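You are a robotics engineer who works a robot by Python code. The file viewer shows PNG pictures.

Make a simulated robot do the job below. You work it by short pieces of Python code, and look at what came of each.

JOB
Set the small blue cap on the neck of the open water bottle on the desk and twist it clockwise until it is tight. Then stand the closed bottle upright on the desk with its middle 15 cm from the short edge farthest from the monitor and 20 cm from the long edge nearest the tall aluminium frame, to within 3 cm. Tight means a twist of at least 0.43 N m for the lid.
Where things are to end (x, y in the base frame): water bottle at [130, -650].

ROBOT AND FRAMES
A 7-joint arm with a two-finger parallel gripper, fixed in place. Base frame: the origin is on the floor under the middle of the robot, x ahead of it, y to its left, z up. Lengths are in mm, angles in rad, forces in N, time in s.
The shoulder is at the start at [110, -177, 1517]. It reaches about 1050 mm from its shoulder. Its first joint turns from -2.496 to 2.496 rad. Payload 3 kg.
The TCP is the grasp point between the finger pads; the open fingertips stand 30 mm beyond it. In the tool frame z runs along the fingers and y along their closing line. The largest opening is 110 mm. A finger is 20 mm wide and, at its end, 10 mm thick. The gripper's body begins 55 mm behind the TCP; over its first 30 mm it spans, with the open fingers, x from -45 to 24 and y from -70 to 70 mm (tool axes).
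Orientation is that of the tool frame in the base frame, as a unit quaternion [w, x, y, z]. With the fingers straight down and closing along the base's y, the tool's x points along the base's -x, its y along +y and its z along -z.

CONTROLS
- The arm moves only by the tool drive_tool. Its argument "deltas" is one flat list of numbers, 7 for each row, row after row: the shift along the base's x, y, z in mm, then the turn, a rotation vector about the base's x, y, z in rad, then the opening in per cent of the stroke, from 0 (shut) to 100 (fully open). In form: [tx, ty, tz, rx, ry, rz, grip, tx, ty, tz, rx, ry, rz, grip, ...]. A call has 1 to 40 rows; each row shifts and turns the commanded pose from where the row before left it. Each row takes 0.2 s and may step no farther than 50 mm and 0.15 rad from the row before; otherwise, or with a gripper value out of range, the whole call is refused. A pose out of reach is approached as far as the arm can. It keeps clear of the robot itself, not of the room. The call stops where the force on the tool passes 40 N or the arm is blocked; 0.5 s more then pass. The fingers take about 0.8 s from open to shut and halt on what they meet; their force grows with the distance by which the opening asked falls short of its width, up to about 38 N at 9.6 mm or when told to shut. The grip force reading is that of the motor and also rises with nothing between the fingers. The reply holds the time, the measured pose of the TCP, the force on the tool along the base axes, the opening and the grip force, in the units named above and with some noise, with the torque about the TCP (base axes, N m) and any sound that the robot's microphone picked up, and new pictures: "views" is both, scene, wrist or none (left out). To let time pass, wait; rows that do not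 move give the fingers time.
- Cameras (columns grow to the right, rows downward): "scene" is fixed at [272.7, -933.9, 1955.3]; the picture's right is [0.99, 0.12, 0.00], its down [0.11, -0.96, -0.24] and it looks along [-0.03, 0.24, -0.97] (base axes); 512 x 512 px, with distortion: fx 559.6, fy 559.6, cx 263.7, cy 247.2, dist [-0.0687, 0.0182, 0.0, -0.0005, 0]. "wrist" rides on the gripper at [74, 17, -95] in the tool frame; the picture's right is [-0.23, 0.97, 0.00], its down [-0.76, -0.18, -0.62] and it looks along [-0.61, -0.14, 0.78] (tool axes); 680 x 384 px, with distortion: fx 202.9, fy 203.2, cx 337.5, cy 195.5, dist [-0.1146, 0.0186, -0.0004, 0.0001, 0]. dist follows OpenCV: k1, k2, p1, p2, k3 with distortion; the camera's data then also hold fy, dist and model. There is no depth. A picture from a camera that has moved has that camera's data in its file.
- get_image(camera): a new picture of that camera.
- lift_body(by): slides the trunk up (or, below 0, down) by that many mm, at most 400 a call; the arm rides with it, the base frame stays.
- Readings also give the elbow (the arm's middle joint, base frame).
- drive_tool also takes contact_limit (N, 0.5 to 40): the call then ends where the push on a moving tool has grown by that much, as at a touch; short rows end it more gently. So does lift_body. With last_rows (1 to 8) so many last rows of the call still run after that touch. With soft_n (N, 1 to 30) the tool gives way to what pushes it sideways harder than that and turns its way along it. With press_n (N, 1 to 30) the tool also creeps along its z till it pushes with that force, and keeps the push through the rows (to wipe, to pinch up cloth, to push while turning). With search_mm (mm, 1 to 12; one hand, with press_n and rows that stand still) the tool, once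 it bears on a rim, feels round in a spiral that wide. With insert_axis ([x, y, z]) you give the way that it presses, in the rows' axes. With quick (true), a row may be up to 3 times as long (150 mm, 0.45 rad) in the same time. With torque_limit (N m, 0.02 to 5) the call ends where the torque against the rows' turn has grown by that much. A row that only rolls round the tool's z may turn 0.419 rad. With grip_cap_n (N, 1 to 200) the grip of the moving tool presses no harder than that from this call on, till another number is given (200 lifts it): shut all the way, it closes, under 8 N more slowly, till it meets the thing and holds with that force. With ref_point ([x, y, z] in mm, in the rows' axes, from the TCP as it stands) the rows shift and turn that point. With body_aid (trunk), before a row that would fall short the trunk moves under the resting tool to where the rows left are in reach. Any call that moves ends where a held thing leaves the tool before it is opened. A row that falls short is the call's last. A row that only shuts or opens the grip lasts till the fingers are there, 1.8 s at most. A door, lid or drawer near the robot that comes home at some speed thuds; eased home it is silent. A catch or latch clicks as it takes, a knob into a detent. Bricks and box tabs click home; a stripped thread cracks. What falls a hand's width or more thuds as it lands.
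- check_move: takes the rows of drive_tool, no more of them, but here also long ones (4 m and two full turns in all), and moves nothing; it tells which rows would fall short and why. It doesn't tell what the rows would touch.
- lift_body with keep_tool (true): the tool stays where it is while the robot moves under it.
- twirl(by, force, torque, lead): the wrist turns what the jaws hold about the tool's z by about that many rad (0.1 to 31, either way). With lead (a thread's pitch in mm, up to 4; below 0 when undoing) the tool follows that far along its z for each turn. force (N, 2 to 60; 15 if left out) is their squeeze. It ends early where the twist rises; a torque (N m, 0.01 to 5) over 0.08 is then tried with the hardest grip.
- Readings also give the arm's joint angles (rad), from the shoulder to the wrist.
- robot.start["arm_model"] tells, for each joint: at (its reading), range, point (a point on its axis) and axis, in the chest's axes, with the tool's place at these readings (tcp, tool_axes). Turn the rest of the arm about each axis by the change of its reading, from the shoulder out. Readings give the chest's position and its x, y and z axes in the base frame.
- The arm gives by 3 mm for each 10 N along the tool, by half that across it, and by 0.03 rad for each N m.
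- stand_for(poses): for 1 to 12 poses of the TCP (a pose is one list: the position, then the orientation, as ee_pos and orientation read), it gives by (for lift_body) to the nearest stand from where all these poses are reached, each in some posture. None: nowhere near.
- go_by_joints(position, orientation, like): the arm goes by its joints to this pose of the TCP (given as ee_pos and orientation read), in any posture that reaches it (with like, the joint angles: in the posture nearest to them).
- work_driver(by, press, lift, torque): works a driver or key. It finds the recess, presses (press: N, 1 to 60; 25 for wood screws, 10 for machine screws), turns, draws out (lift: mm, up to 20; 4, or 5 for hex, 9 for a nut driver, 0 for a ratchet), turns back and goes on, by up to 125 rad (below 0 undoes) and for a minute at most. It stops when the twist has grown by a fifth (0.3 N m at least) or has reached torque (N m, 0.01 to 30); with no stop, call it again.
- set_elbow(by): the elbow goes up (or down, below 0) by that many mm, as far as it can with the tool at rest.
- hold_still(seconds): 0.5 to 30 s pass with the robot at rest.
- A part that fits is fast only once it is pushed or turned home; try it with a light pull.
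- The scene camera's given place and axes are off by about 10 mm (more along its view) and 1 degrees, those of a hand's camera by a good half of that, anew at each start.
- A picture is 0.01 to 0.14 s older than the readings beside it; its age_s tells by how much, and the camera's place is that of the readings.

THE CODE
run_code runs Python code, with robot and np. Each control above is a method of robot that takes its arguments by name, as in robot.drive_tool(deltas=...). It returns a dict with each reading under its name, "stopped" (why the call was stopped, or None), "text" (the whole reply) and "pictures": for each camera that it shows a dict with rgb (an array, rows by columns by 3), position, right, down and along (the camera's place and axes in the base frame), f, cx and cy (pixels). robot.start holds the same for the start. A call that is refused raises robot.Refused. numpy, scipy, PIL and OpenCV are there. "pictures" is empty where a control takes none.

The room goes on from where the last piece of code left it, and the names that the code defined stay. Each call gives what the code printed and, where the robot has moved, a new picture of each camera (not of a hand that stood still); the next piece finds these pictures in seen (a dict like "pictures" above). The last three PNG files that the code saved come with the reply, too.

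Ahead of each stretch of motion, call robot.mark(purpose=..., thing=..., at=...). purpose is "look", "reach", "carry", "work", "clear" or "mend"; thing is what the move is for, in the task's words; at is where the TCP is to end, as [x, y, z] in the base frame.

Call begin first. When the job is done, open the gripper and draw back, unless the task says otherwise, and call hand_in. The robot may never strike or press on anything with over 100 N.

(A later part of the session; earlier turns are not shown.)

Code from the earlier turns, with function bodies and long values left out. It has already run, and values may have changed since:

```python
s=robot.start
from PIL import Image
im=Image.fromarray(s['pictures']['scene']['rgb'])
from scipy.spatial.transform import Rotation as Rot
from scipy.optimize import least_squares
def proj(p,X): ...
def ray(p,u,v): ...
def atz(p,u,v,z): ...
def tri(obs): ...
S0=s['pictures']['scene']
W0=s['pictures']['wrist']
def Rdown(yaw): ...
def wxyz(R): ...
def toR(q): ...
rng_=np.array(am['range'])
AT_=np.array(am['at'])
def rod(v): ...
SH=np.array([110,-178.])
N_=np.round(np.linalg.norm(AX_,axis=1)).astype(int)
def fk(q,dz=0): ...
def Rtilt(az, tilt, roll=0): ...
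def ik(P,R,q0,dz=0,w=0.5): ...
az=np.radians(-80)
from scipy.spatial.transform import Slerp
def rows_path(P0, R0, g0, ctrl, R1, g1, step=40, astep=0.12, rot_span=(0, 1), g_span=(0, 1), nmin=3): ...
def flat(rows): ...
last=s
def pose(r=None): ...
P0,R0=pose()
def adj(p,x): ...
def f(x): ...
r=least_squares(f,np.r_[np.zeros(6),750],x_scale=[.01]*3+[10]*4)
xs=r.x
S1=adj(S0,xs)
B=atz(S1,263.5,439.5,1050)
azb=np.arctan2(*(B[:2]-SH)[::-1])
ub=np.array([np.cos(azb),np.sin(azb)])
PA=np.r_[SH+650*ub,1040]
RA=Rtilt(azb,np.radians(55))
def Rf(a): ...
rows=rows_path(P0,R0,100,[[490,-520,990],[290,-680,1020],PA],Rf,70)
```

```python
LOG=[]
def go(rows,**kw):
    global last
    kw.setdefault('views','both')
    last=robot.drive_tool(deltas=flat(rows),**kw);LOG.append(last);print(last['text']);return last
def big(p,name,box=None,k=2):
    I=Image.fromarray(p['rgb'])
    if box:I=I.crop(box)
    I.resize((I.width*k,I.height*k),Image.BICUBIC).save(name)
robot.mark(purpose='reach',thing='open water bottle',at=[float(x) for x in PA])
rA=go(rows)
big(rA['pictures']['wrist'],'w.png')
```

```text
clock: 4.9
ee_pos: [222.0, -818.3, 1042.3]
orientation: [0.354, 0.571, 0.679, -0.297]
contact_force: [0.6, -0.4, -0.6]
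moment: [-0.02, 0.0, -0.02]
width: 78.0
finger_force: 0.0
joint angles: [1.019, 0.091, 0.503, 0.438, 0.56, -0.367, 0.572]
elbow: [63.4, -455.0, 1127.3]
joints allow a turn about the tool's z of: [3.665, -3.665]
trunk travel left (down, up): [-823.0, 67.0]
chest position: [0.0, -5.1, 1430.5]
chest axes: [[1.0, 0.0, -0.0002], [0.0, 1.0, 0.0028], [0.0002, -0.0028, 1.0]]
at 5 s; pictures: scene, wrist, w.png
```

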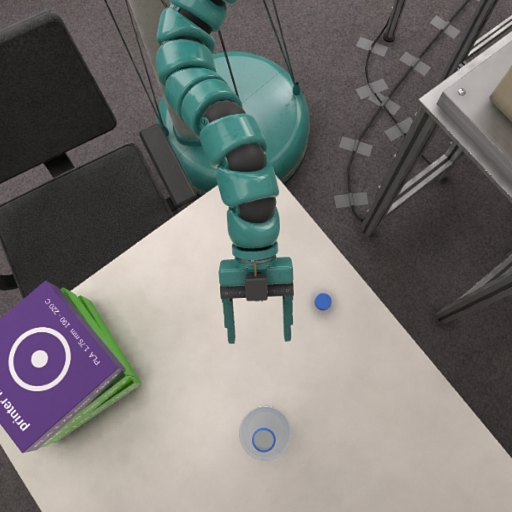

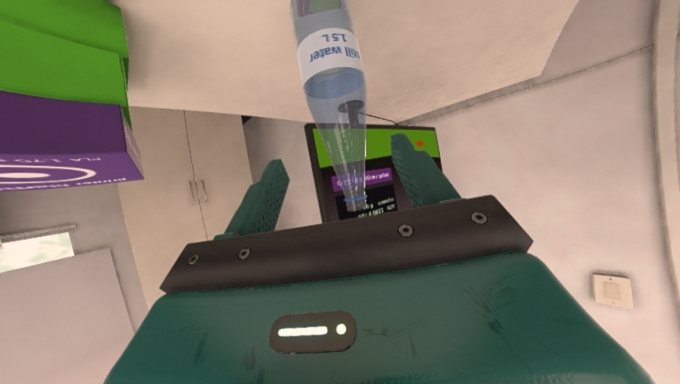

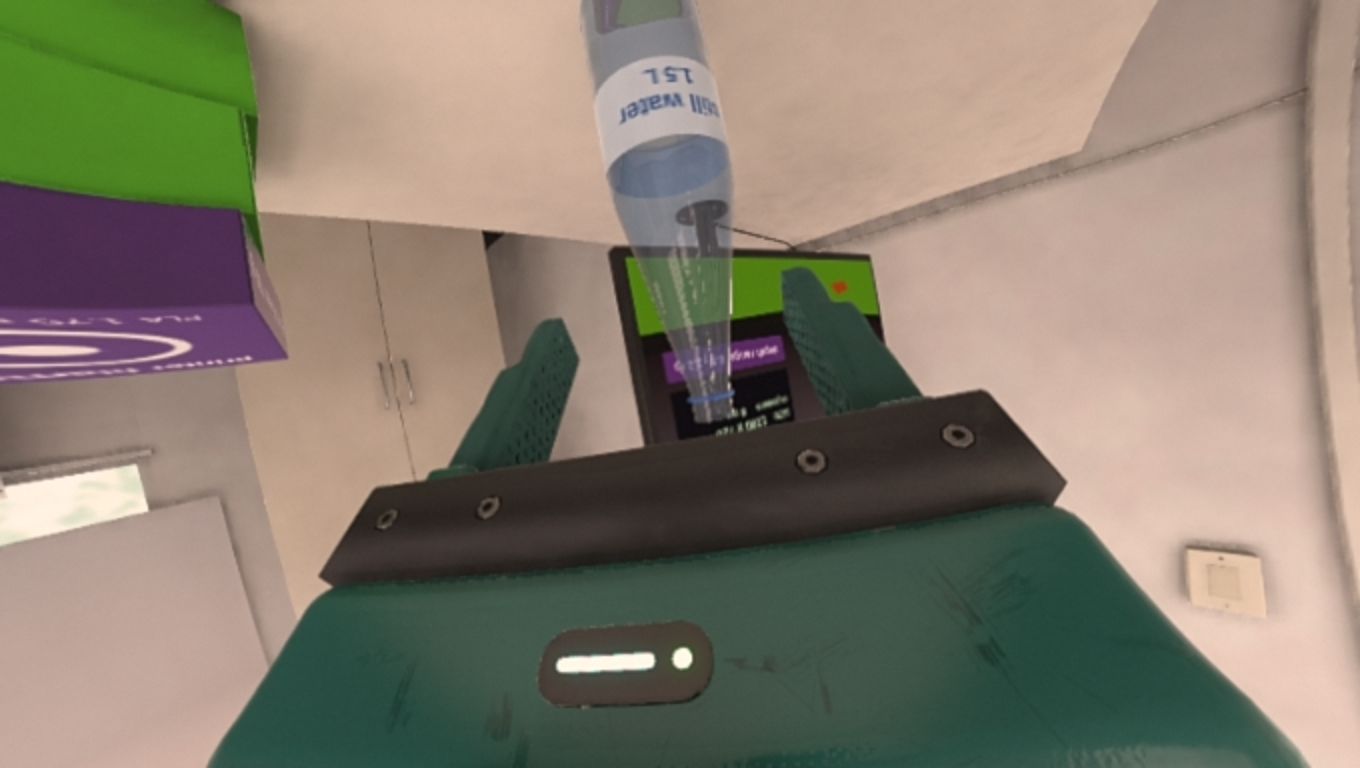

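```python
def avg(cam,n=4):
    ps=[robot.get_image(camera=cam)['pictures'][cam] for i in range(n)]
    q=dict(ps[-1]);q['rgb']=np.mean([p['rgb'] for p in ps],0).round().astype(np.uint8)
    for k in ('position','right','down','along'):q[k]=np.mean([p[k] for p in ps],0)
    return q
WA=avg('wrist');SA=avg('scene')
print({k:v for k,v in WA.items() if k!='rgb'})
big(WA,'w.png',(320,160,400,230),14)
big(SA,'s.png',(210,290,340,470),7)
big(WA,'w2.png',(230,110,460,250),6)
```

```text
{'position': array([ 218.8, -696.5, 1036.8]), 'right': array([0.982, 0.037, 0.185]), 'down': array([-0.186,  0.043,  0.982]), 'along': array([ 0.028, -0.998,  0.049]), 'f': 202.9, 'cx': 337.5, 'cy': 195.5, 'fy': 203.2, 'dist': array([-0.115,  0.019, -0.   ,  0.   ,  0.   ]), 'model': 'radial', 'age_s': 0.027}
at 5 s; pictures: w.png, s.png, w2.png
```

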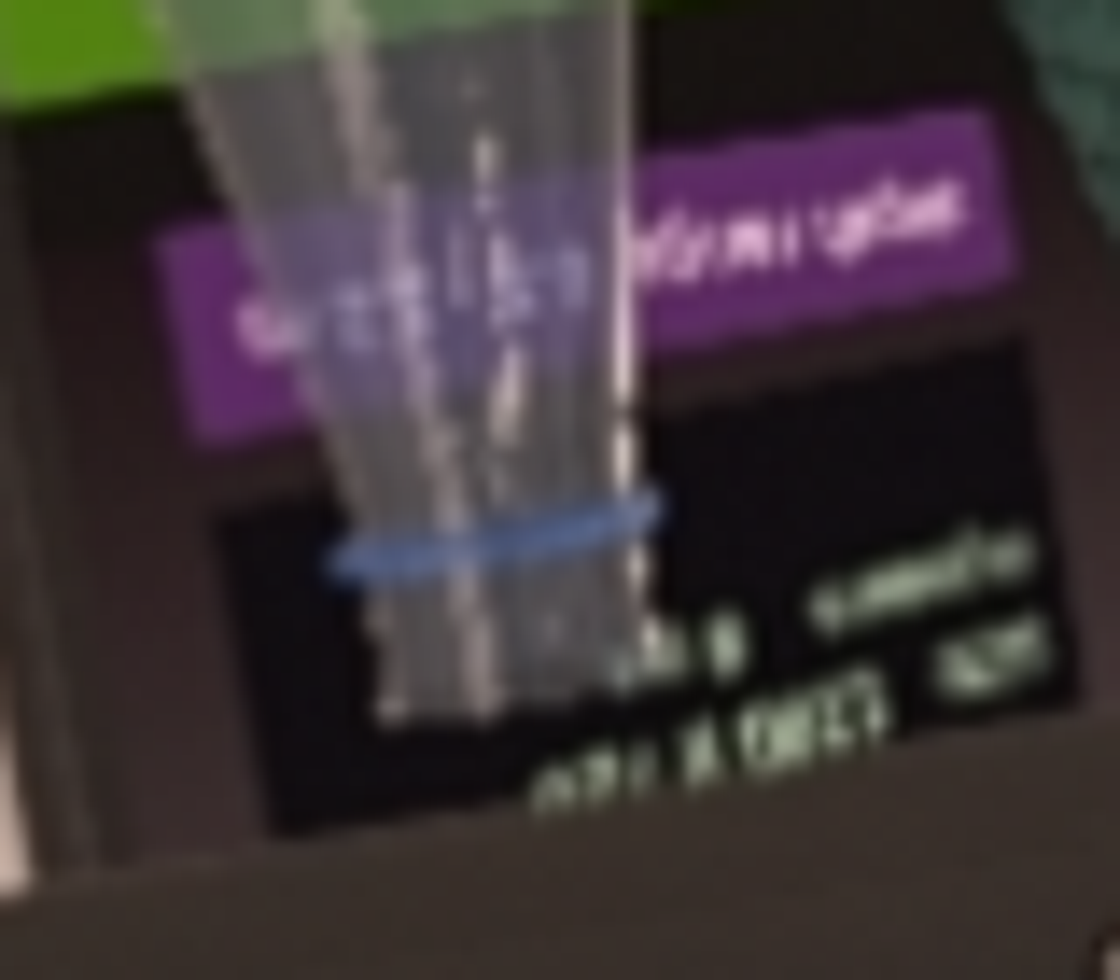

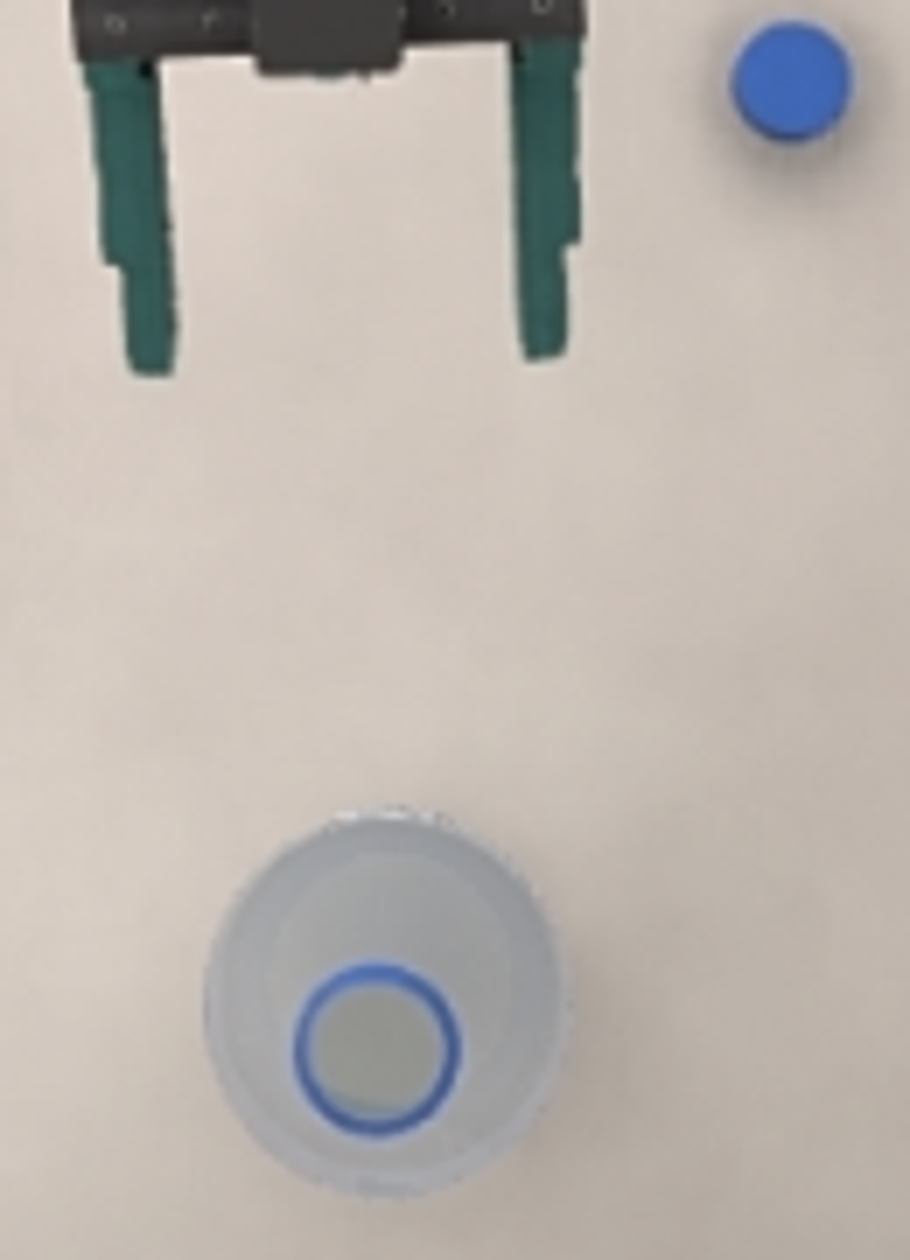

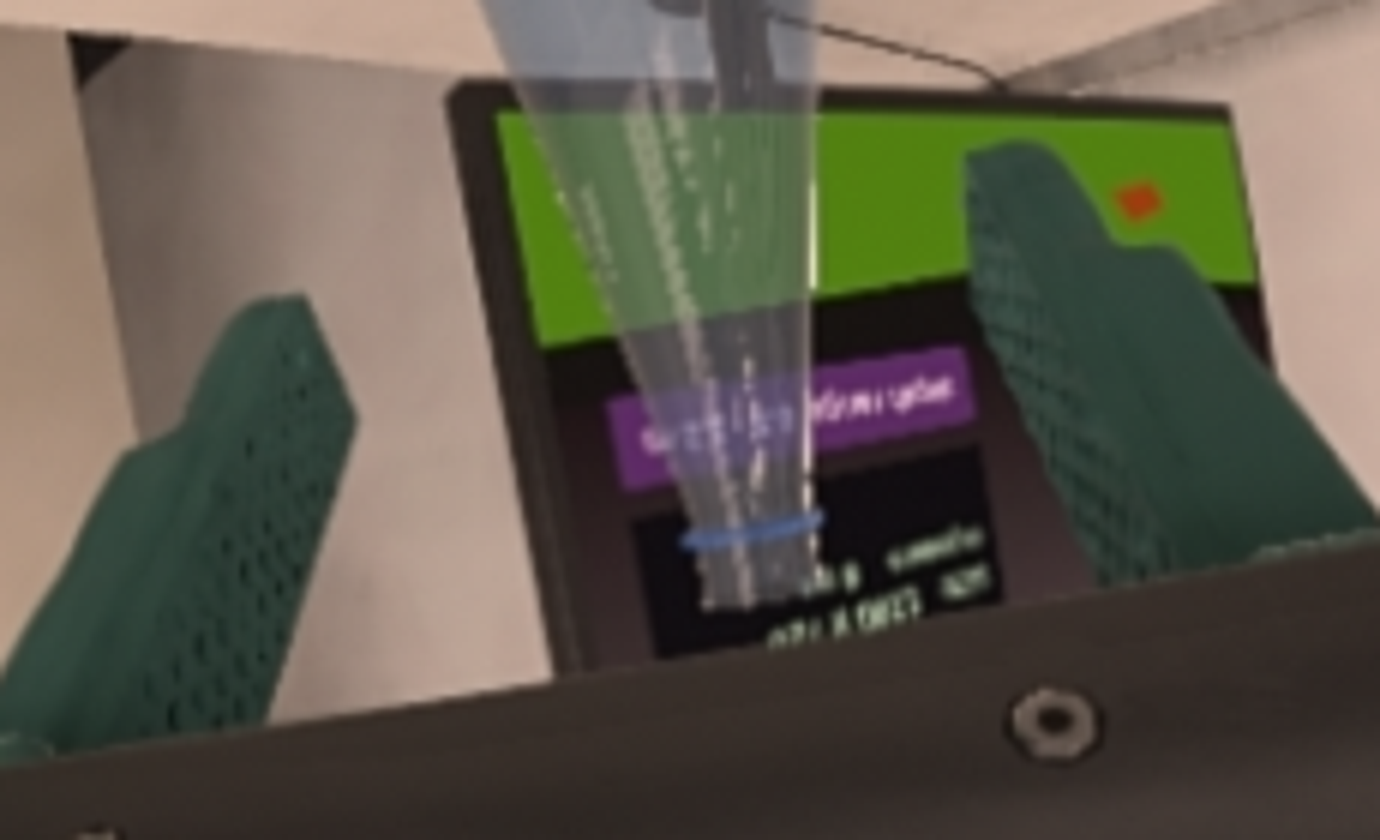

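```python
def px(box,k,u,v): return np.array([box[0]+u/k-.5,box[1]+v/k-.5])
def tool2base(r,X):
    P,R=pose(r);return P+R.apply(X)
def wadj(p,r,x):
    P,R=pose(r);return adj(p,np.r_[R.apply(x[:3]),R.apply(x[3:6])])
PAm,RAm=pose(rA)
print('cam in tool',RAm.inv().apply(WA['position']-PAm),[RAm.inv().apply(WA[k]) for k in ('right','down','along')])
print('cam in tool',R0.inv().apply(W0['position']-P0),[R0.inv().apply(W0[k]) for k in ('right','down','along')])
b=(230,110)
fo=[([10,-39,30],px(b,6,303,293)),([-10,-39,30],px(b,6,357,420)),([10,39,30],px(b,6,966,153)),([-10,39,30],px(b,6,970,310))]
fo0=[([10,-55,30],px((0,0),2,522,327)),([-10,-55,30],px((0,0),2,542,366)),([10,55,30],px((0,0),2,829,260)),([-10,55,30],px((0,0),2,829,310))]
for X,u in fo:print(proj(WA,tool2base(rA,X)),u)
for X,u in fo0:print(proj(W0,tool2base(s,X)),u)
def res_common(x):
    S=adj(S0,x[:6]);w=x[6:12];zd=x[12]
    Wa=wadj(WA,rA,w);W0a=wadj(W0,s,w)
    c=atz(S,258,155.5,zd);a=atz(S,72,289,zd);b=atz(S,511,457,zd)
    ea=(a-c)/np.linalg.norm(a-c);eb=(b-c)/np.linalg.norm(b-c);t=np.array([130,-650,zd])-c;n=np.array([eb[1],-eb[0],0])
    out=[proj(S,[534.5,-371.8,954])[0]-[449.3,119.3],x[:3]/0.02,x[3:6]/12,w[:3]/.01,w[3:]/5,[(t@ea-200)/8,(t@eb-150)/8,ea@eb/0.004],[(atz(W0a,u,v,zd)-c)@n/4 for u,v in [(100.5,0),(121,200)]]]
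    for X,u in fo:out.append((proj(Wa,tool2base(rA,X))[0]-u)/1)
    for X,u in fo0:out.append((proj(W0a,tool2base(s,X))[0]-u)/1.5)
    out.append(proj(S,tool2base(rA,[-10,-44,30]))[0]-px((210,290),7,151,377))
    out.append(proj(S,tool2base(rA,[-10,44,30]))[0]-px((210,290),7,545,360))
    return out,S,w
def ring_ends(W,C,rr):
    d=C-W['position'];t=np.cross(d,[0,0,1.]);t/=np.linalg.norm(t)
    if t@W['right']<0:t=-t
    D=np.linalg.norm(d[:2]);k=rr/np.sqrt(1-(rr/D)**2)
    return proj(W,[C-k*t,C+k*t])
def f(x):
    out,S,w=res_common(x);C=x[13:16];rr=x[16]
    out.append((proj(S,C)[0]-px((210,290),7,377,1049))/.5)
    e=proj(S,[C-[rr,0,0],C+[rr,0,0]]);out.append([(np.linalg.norm(e[0]-e[1])-23.8)/.5])
    out.append((ring_ends(wadj(WA,rA,w),C,rr)-[px((320,160),14,328,567),px((320,160),14,662,505)]).ravel()/.5)
    return np.concatenate(out)
r=least_squares(f,np.r_[xs[:6],np.zeros(6),755,B,18],x_scale=[.01]*3+[10]*3+[.01]*3+[10]*8);X1=r.x;print(X1);print(r.fun)
print(np.sqrt(np.diag(np.linalg.inv(r.jac.T@r.jac))))
Wa=wadj(WA,rA,X1[6:12]);C=X1[13:16]
def onaxis(W,uv,C):
    d=ray(W,*uv);n=np.r_[(C-W['position'])[:2],0];n/=np.linalg.norm(n)
    X=W['position']+d*((C-W['position'])@n)/(d@n);return round(float(np.cross(n,X-C)[2]),1),round(float(X[2]),1)
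for uv in [(378,725),(655,680),(350,540),(635,490),(150,0),(635,0)]:print(onaxis(Wa,px((320,160),14,*uv),C))
for uv in [(304,90),(366,80),(290,0),(348,0)]:print(onaxis(Wa,uv,C))
```

```text
cam in tool [ 73.612  17.792 -95.605] [array([-0.227,  0.974,  0.003]), array([-0.762, -0.175, -0.624]), array([-0.607, -0.144,  0.782])]
cam in tool [ 75.094  17.194 -96.816] [array([-0.228,  0.974,  0.001]), array([-0.762, -0.177, -0.623]), array([-0.607, -0.143,  0.782])]
[[281.445 167.9  ]] [280.    158.333]
[[291.345 189.5  ]] [289.  179.5]
[[390.529 145.236]] [390.5 135. ]
[[392.586 170.216]] [391.167 161.167]
[[263.413 173.095]] [260.5 163. ]
[[274.278 193.663]] [270.5 182.5]
[[414.423 141.642]] [414.  129.5]
[[414.647 166.739]] [414.  154.5]
[   0.019    0.021    0.009  -10.599    0.279  -23.608   -0.004   -0.004   -0.008   -6.27    -1.523   -2.646  753.051  252.456 -992.438 1067.026
   17.589]
[-0.537  0.185  0.966  1.074  0.444 -0.883  0.023 -1.967 -0.352 -0.355 -0.781 -1.254 -0.305 -0.529 -0.581  0.632 -1.114 -0.415  0.371 -0.743 -0.965
  0.21   0.49  -0.742 -0.751  0.571 -0.886  0.282 -0.082  0.912  1.275 -0.12   0.897 -0.028  1.629  0.819  0.089 -0.347 -0.172 -0.154 -0.015  0.109
  0.15  -0.204 -0.002  0.168]
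[0.006 0.009 0.004 7.823 5.596 5.965 0.007 0.009 0.005 1.252 1.17  1.069 4.701 1.028 1.681 1.504 0.319]
(-15.6, 1084.5)
(13.8, 1084.8)
(-15.0, 1064.8)
(15.2, 1064.9)
(-25.4, 1005.7)
(24.0, 1015.1)
(-45.0, 896.4)
(47.0, 901.3)
(-42.3, 744.1)
(45.6, 768.4)
at 5 s; pictures: none, as the robot has not moved
```

```python
PG=np.array([252.5,-992.5,1070.])
P,R=pose()
rows=rows_path(P,R,70,[P*0.5+PG*0.5+[0,0,12],PG],RA,62,step=30)
print(len(rows),robot.check_move(deltas=flat(rows))['text'])
robot.mark(purpose='reach',thing='open water bottle',at=[float(x) for x in PG])
rB=go(rows)
WB=avg('wrist');SB=avg('scene')
big(WB,'w.png',(230,100,460,250),6);big(SB,'s.png',(210,380,320,480),10)
```

```text
8 every row is in reach
clock: 7.9
ee_pos: [252.6, -991.0, 1069.0]
orientation: [0.355, 0.569, 0.679, -0.299]
contact_force: [-0.2, 0.2, -0.1]
moment: [0.0, -0.01, 0.0]
width: 68.1
finger_force: 0.1
joint angles: [0.885, 0.361, 0.349, 0.115, 0.442, -0.227, -0.164]
elbow: [201.8, -582.3, 1212.6]
joints allow a turn about the tool's z of: [5.934, -2.967]
trunk travel left (down, up): [-823.0, 67.0]
chest position: [1.7, -4.5, 1431.8]
chest axes: [[1.0, 0.0, -0.0007], [0.0, 1.0, 0.0035], [0.0007, -0.0035, 1.0]]
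at 8 s; pictures: scene, wrist, w.png, s.png
```

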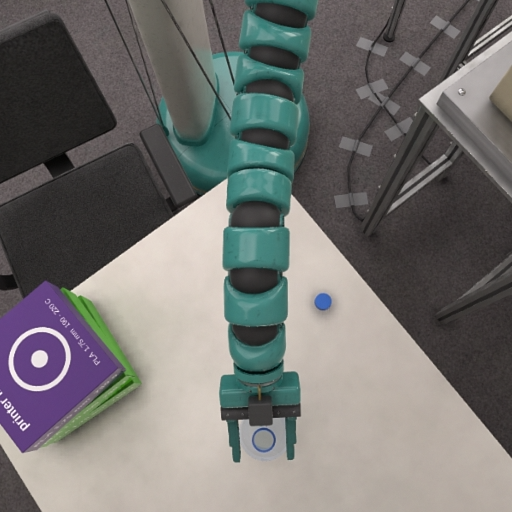

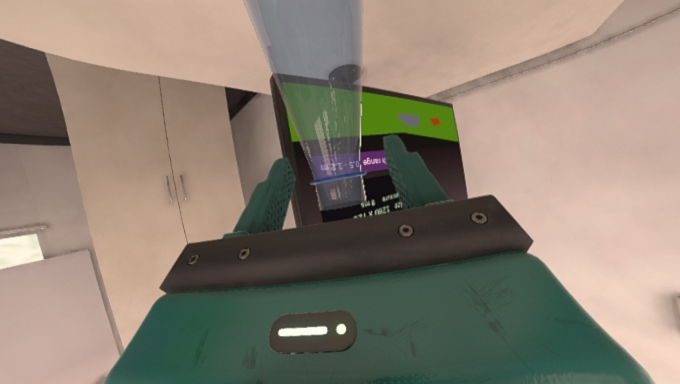

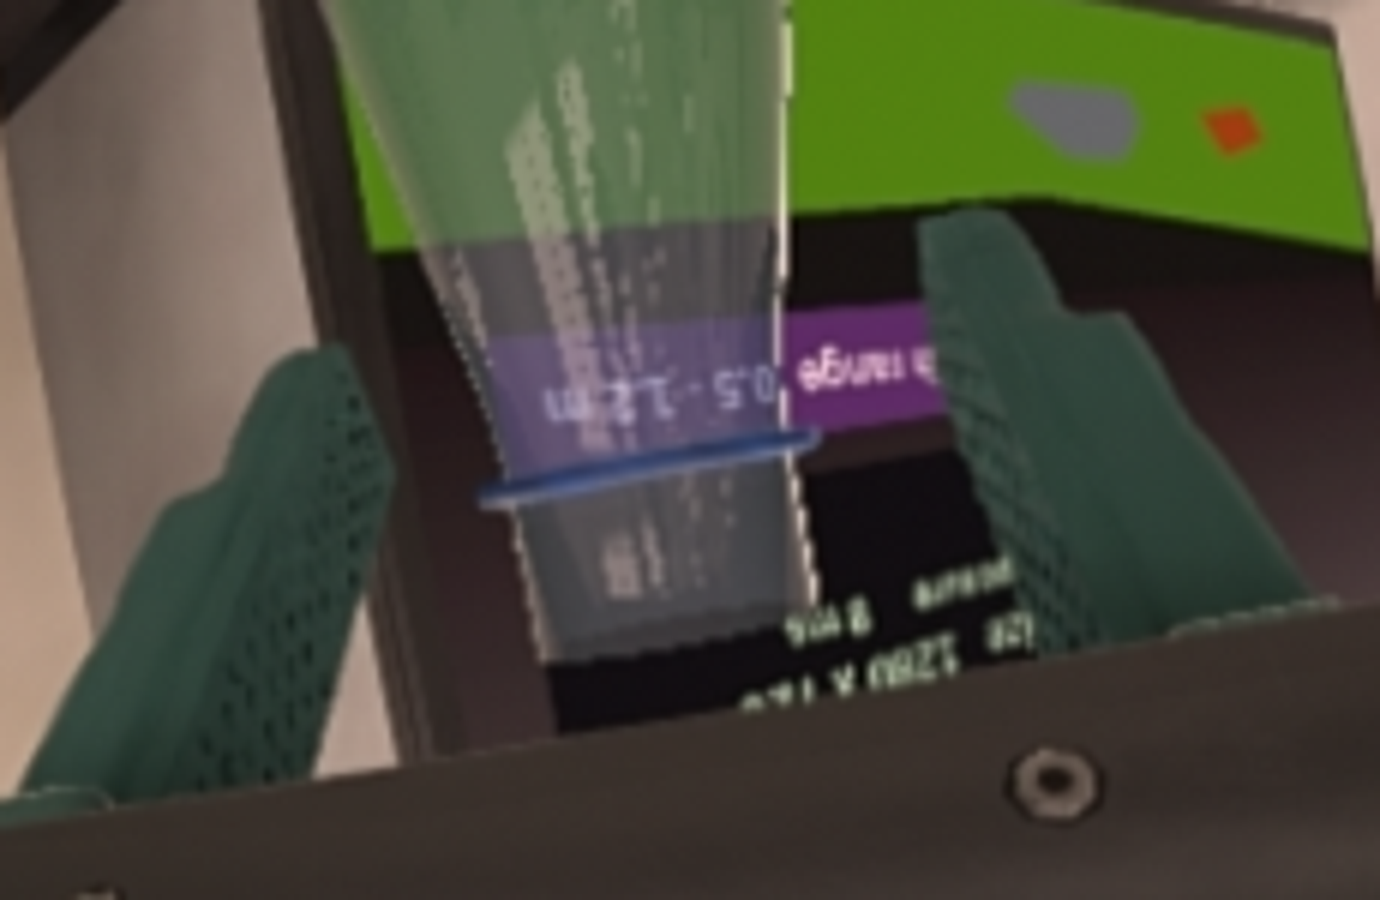

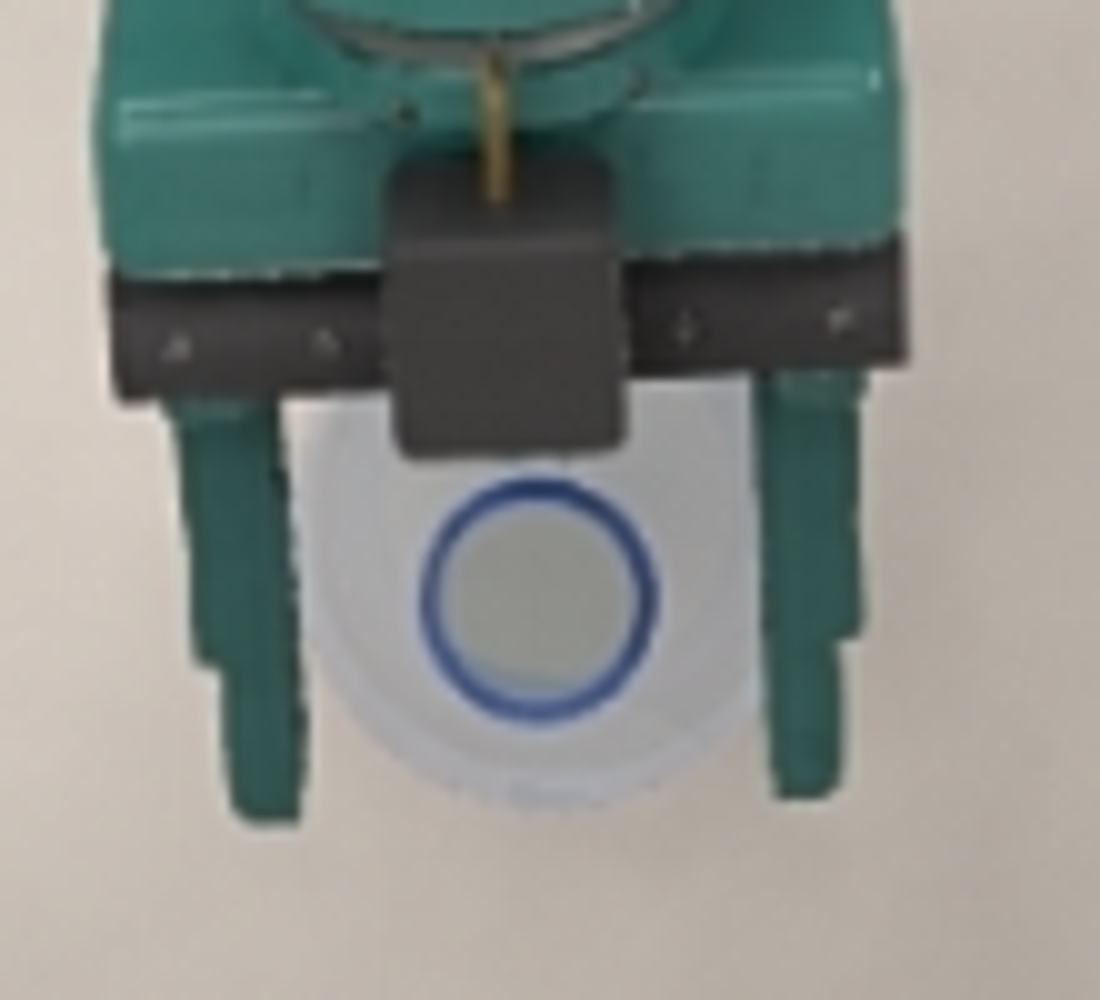

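```python
def f2(x):
    out=[f(x)];S=adj(S0,x[:6]);w=x[6:12];C=x[13:16];rr=x[16]
    out.append((ring_ends(wadj(WB,rB,w),C,rr)-[px((230,100),6,477,500),px((230,100),6,820,437)]).ravel()/.7)
    out.append(proj(S,tool2base(rB,[-10,-39,30]))[0]-px((210,380),10,265,826))
    out.append(proj(S,tool2base(rB,[-10,39,30]))[0]-px((210,380),10,808,799))
    return np.concatenate(out)
r=least_squares(f2,X1,x_scale=[.01]*3+[10]*3+[.01]*3+[10]*8);X2=r.x;print(X2,r.fun[-15:])
C=X2[13:16];Wb=wadj(WB,rB,X2[6:12])
for uv in [(540,665),(822,615),(508,505),(795,452),(478,380),(783,320)]:print(onaxis(Wb,px((230,100),6,*uv),C))
robot.mark(purpose='reach',thing='open water bottle',at=[float(x) for x in PG])
rC=go([[0,0,0,0,0,0,0]])
WC=avg('wrist');big(WC,'w.png',(230,100,460,250),6)
azm=np.radians(-85.5);PM=np.r_[SH+650*np.array([np.cos(azm),np.sin(azm)]),1070];print(PM)
print(robot.stand_for(poses=[[PM[0],PM[1],z]+wxyz(Rdown(0)) for z in (1090,1140)]+[[335,-722,783]+wxyz(Rdown(0))])['text'])
```

```text
[   0.021    0.019    0.011  -12.171   -0.173  -28.786   -0.011   -0.005   -0.012   -5.872   -2.878   -3.048  750.186  253.714 -991.248 1067.197
   17.303] [-0.11   0.211 -0.363  0.766 -0.315 -0.081  0.154 -0.608  0.17   0.274 -0.085  1.019 -0.54  -0.164 -0.333]
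(-14.1, 1084.5)
(14.5, 1084.6)
(-14.3, 1068.2)
(14.7, 1068.2)
(-14.9, 1055.5)
(15.8, 1055.2)
clock: 9.6
ee_pos: [252.5, -991.2, 1068.6]
orientation: [0.353, 0.57, 0.679, -0.298]
contact_force: [0.3, -1.1, -0.4]
mean force: [0.28, -0.25, 0.19]
moment: [-0.05, -0.09, 0.03]
width: 33.0
finger_force: 38.1
joint angles: [0.887, 0.36, 0.347, 0.115, 0.443, -0.229, -0.166]
elbow: [200.8, -580.4, 1207.6]
joints allow a turn about the tool's z of: [5.934, -2.967]
trunk travel left (down, up): [-823.0, 67.0]
chest position: [1.9, -5.0, 1431.8]
chest axes: [[1.0, 0.0, -0.0008], [0.0, 1.0, 0.0038], [0.0008, -0.0038, 1.0]]
[ 160.998 -825.996 1070.   ]
by: -100.0
at 10 s; pictures: scene, wrist, w.png
```

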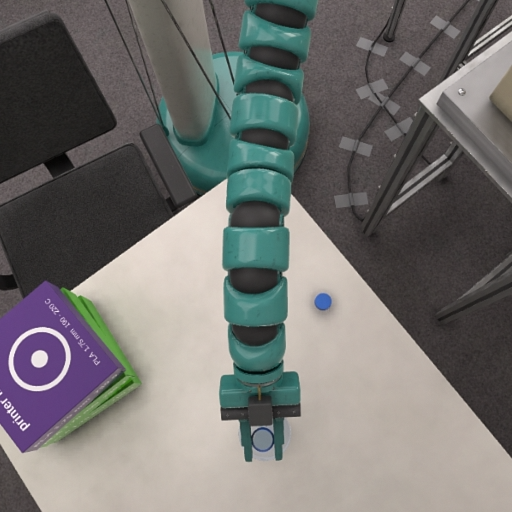

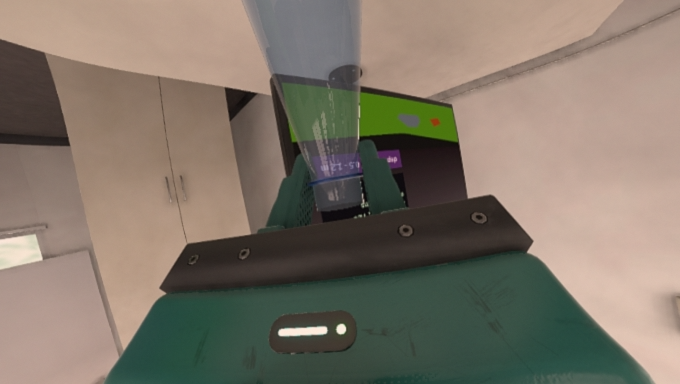

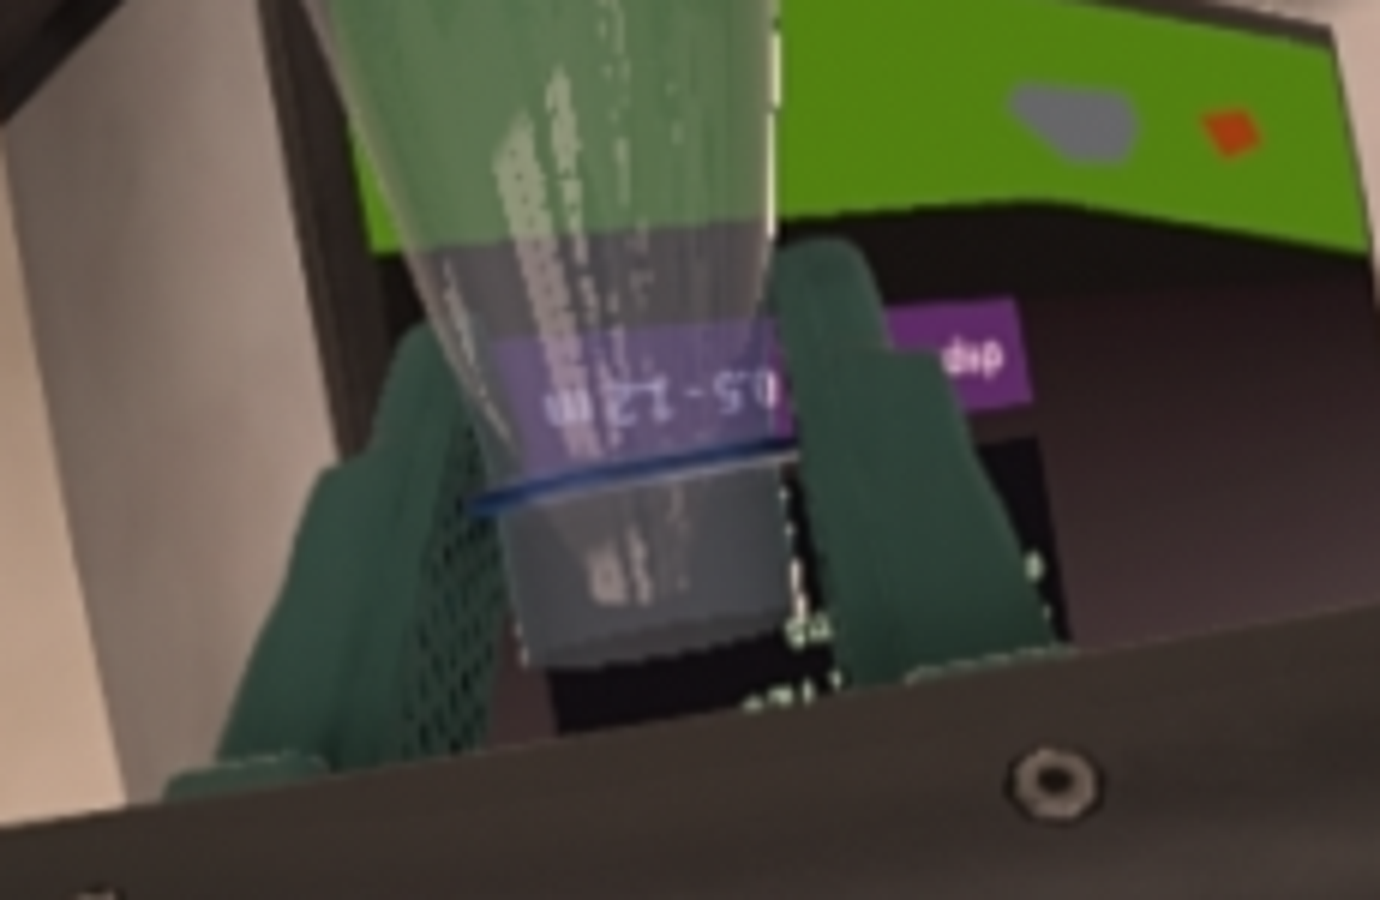

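```python
PM=np.r_[SH+655*np.array([np.cos(azm),np.sin(azm)]),1068.6]
P,R=pose();RM=Rot.from_rotvec([0,0,azm-azb])*R
rows=rows_path(P,R,0,[P+[0,0,22],P+[0,0,28],P+[0,0,30],PM+[0,0,30],PM+[0,0,28],PM+[0,0,12]],RM,0,step=13,rot_span=(.1,.9))
print(len(rows),robot.check_move(deltas=flat(rows))['text'])
robot.mark(purpose='carry',thing='open water bottle',at=[float(x) for x in PM])
rD=go(rows)
big(rD['pictures']['wrist'],'w.png',(230,100,460,250),6)
```

```text
21 every row is in reach
clock: 14.9
ee_pos: [162.0, -831.3, 1082.6]
orientation: [0.339, 0.601, 0.651, -0.315]
contact_force: [-0.2, -0.1, -7.1]
moment: [-0.14, -0.05, 0.01]
width: 32.9
finger_force: 37.7
joint angles: [1.18, 0.117, 0.485, 0.461, 0.586, -0.408, 0.525]
elbow: [38.6, -460.0, 1144.7]
joints allow a turn about the tool's z of: [3.491, -3.491]
trunk travel left (down, up): [-823.0, 67.0]
chest position: [0.1, -5.9, 1431.6]
chest axes: [[1.0, 0.0, -0.0003], [0.0, 1.0, 0.0036], [0.0003, -0.0036, 1.0]]
at 15 s; pictures: scene, wrist, w.png
```

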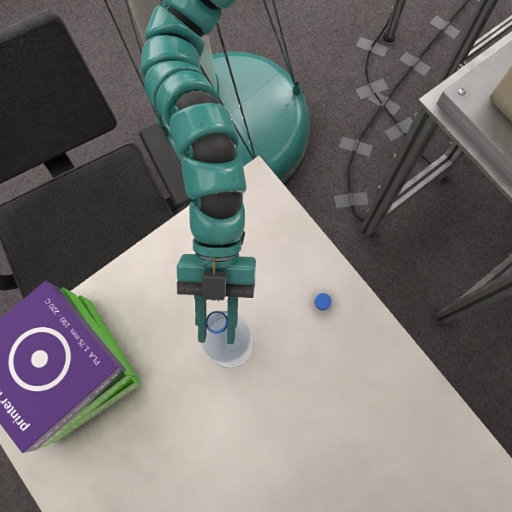

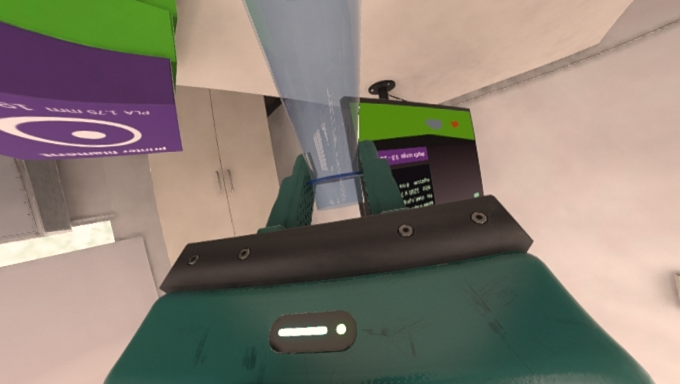

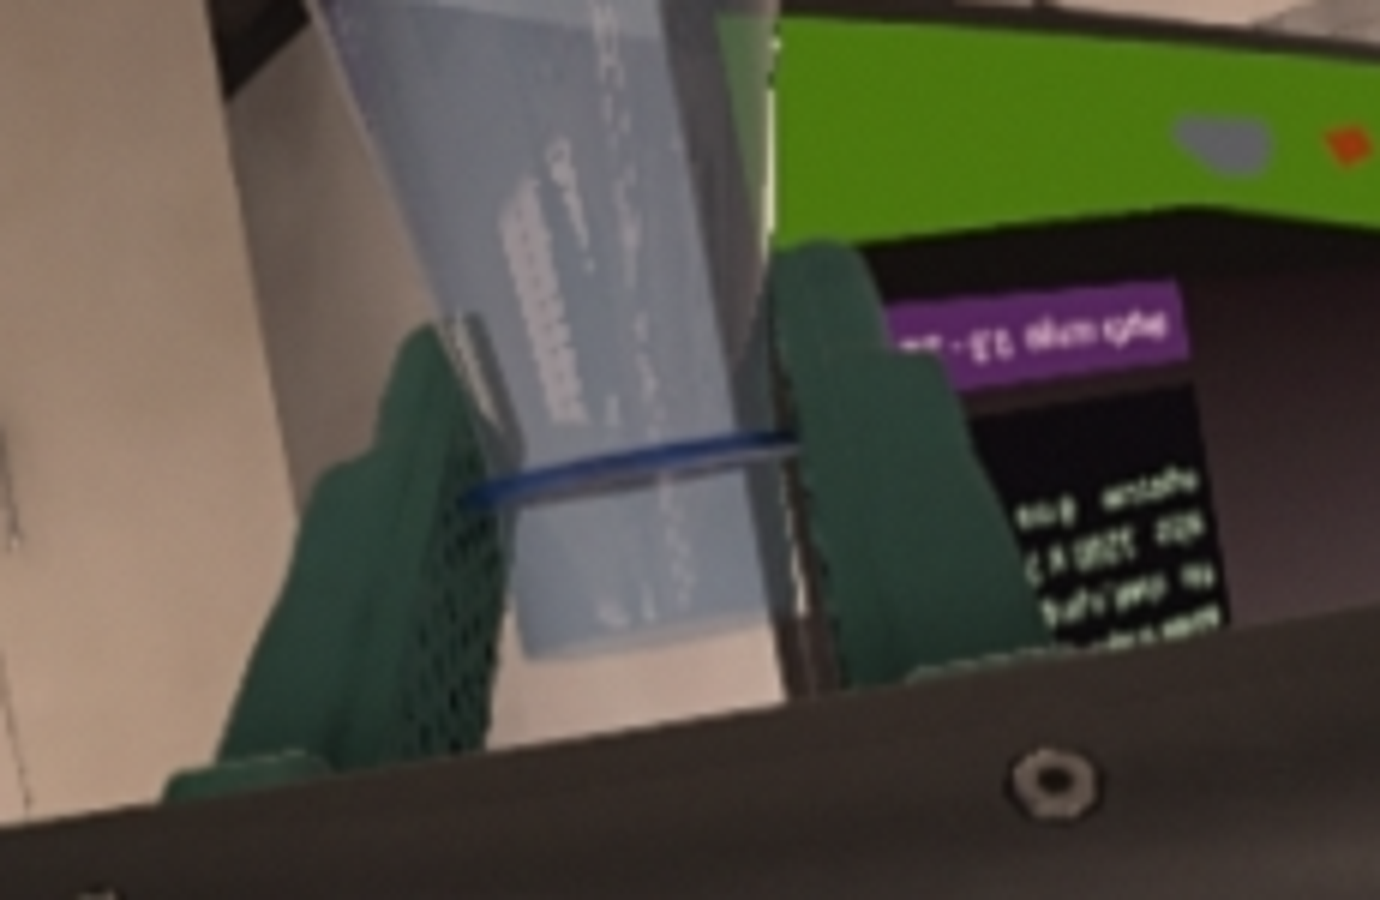

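```python
rE=go([[0,0,-d,0,0,0,0] for d in (3,3,3,2,2,1.5,1.5,1,1,1,1)],contact_limit=5)
```

```text
clock: 16.8
ee_pos: [161.1, -832.0, 1070.6]
orientation: [0.34, 0.601, 0.651, -0.316]
contact_force: [1.8, 0.4, -2.8]
moment: [-0.03, -0.01, -0.01]
width: 32.8
finger_force: 37.9
joint angles: [1.164, 0.112, 0.483, 0.452, 0.569, -0.394, 0.525]
elbow: [36.9, -461.0, 1139.1]
joints allow a turn about the tool's z of: [3.491, -3.665]
trunk travel left (down, up): [-823.0, 67.0]
chest position: [-0.0, -5.4, 1431.6]
chest axes: [[1.0, 0.0, -0.0001], [0.0, 1.0, 0.0033], [0.0001, -0.0033, 1.0]]
stopped in row 7: the force on the tool changed by as much as was asked; the commanded pose now lies on the row's line, as far along as the tool got
at 17 s; pictures: scene, wrist
```

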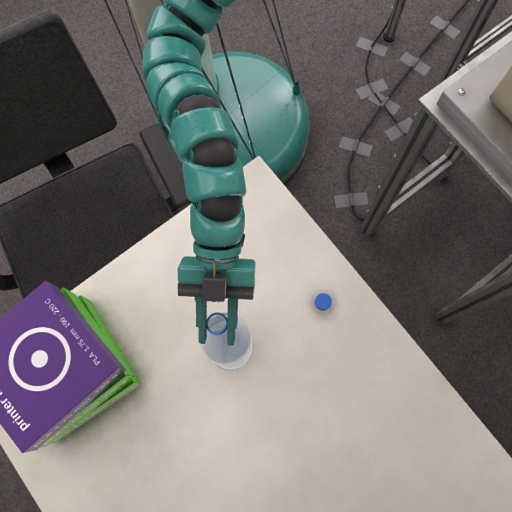

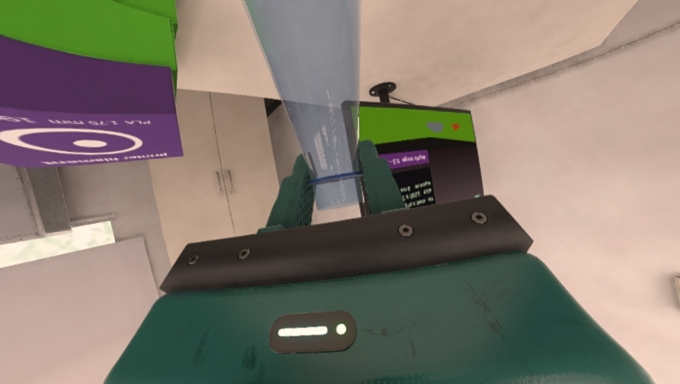

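```python
robot.mark(purpose='clear',thing='open water bottle',at=[161.,-832.,1069.])
rF=go([[0,0,-1,0,0,0,0],[0,0,0,0,0,0,35],[0,0,0,0,0,0,60]])
WF=avg('wrist');SF=avg('scene')
big(WF,'w.png',(230,100,460,250),6);big(SF,'s.png',(165,275,275,375),10)
```

```text
clock: 18.3
ee_pos: [160.5, -830.8, 1069.0]
orientation: [0.339, 0.602, 0.651, -0.315]
contact_force: [-0.3, -1.1, 0.1]
mean force: [-0.16, 0.01, 0.03]
moment: [-0.04, -0.01, -0.03]
width: 65.5
finger_force: 0.0
joint angles: [1.161, 0.112, 0.483, 0.45, 0.571, -0.393, 0.52]
elbow: [38.6, -457.9, 1136.9]
joints allow a turn about the tool's z of: [3.491, -3.665]
trunk travel left (down, up): [-823.0, 67.0]
chest position: [0.5, -3.2, 1430.6]
chest axes: [[1.0, 0.0, -0.0001], [0.0, 1.0, 0.0029], [0.0001, -0.0029, 1.0]]
at 18 s; pictures: scene, wrist, w.png, s.png
```

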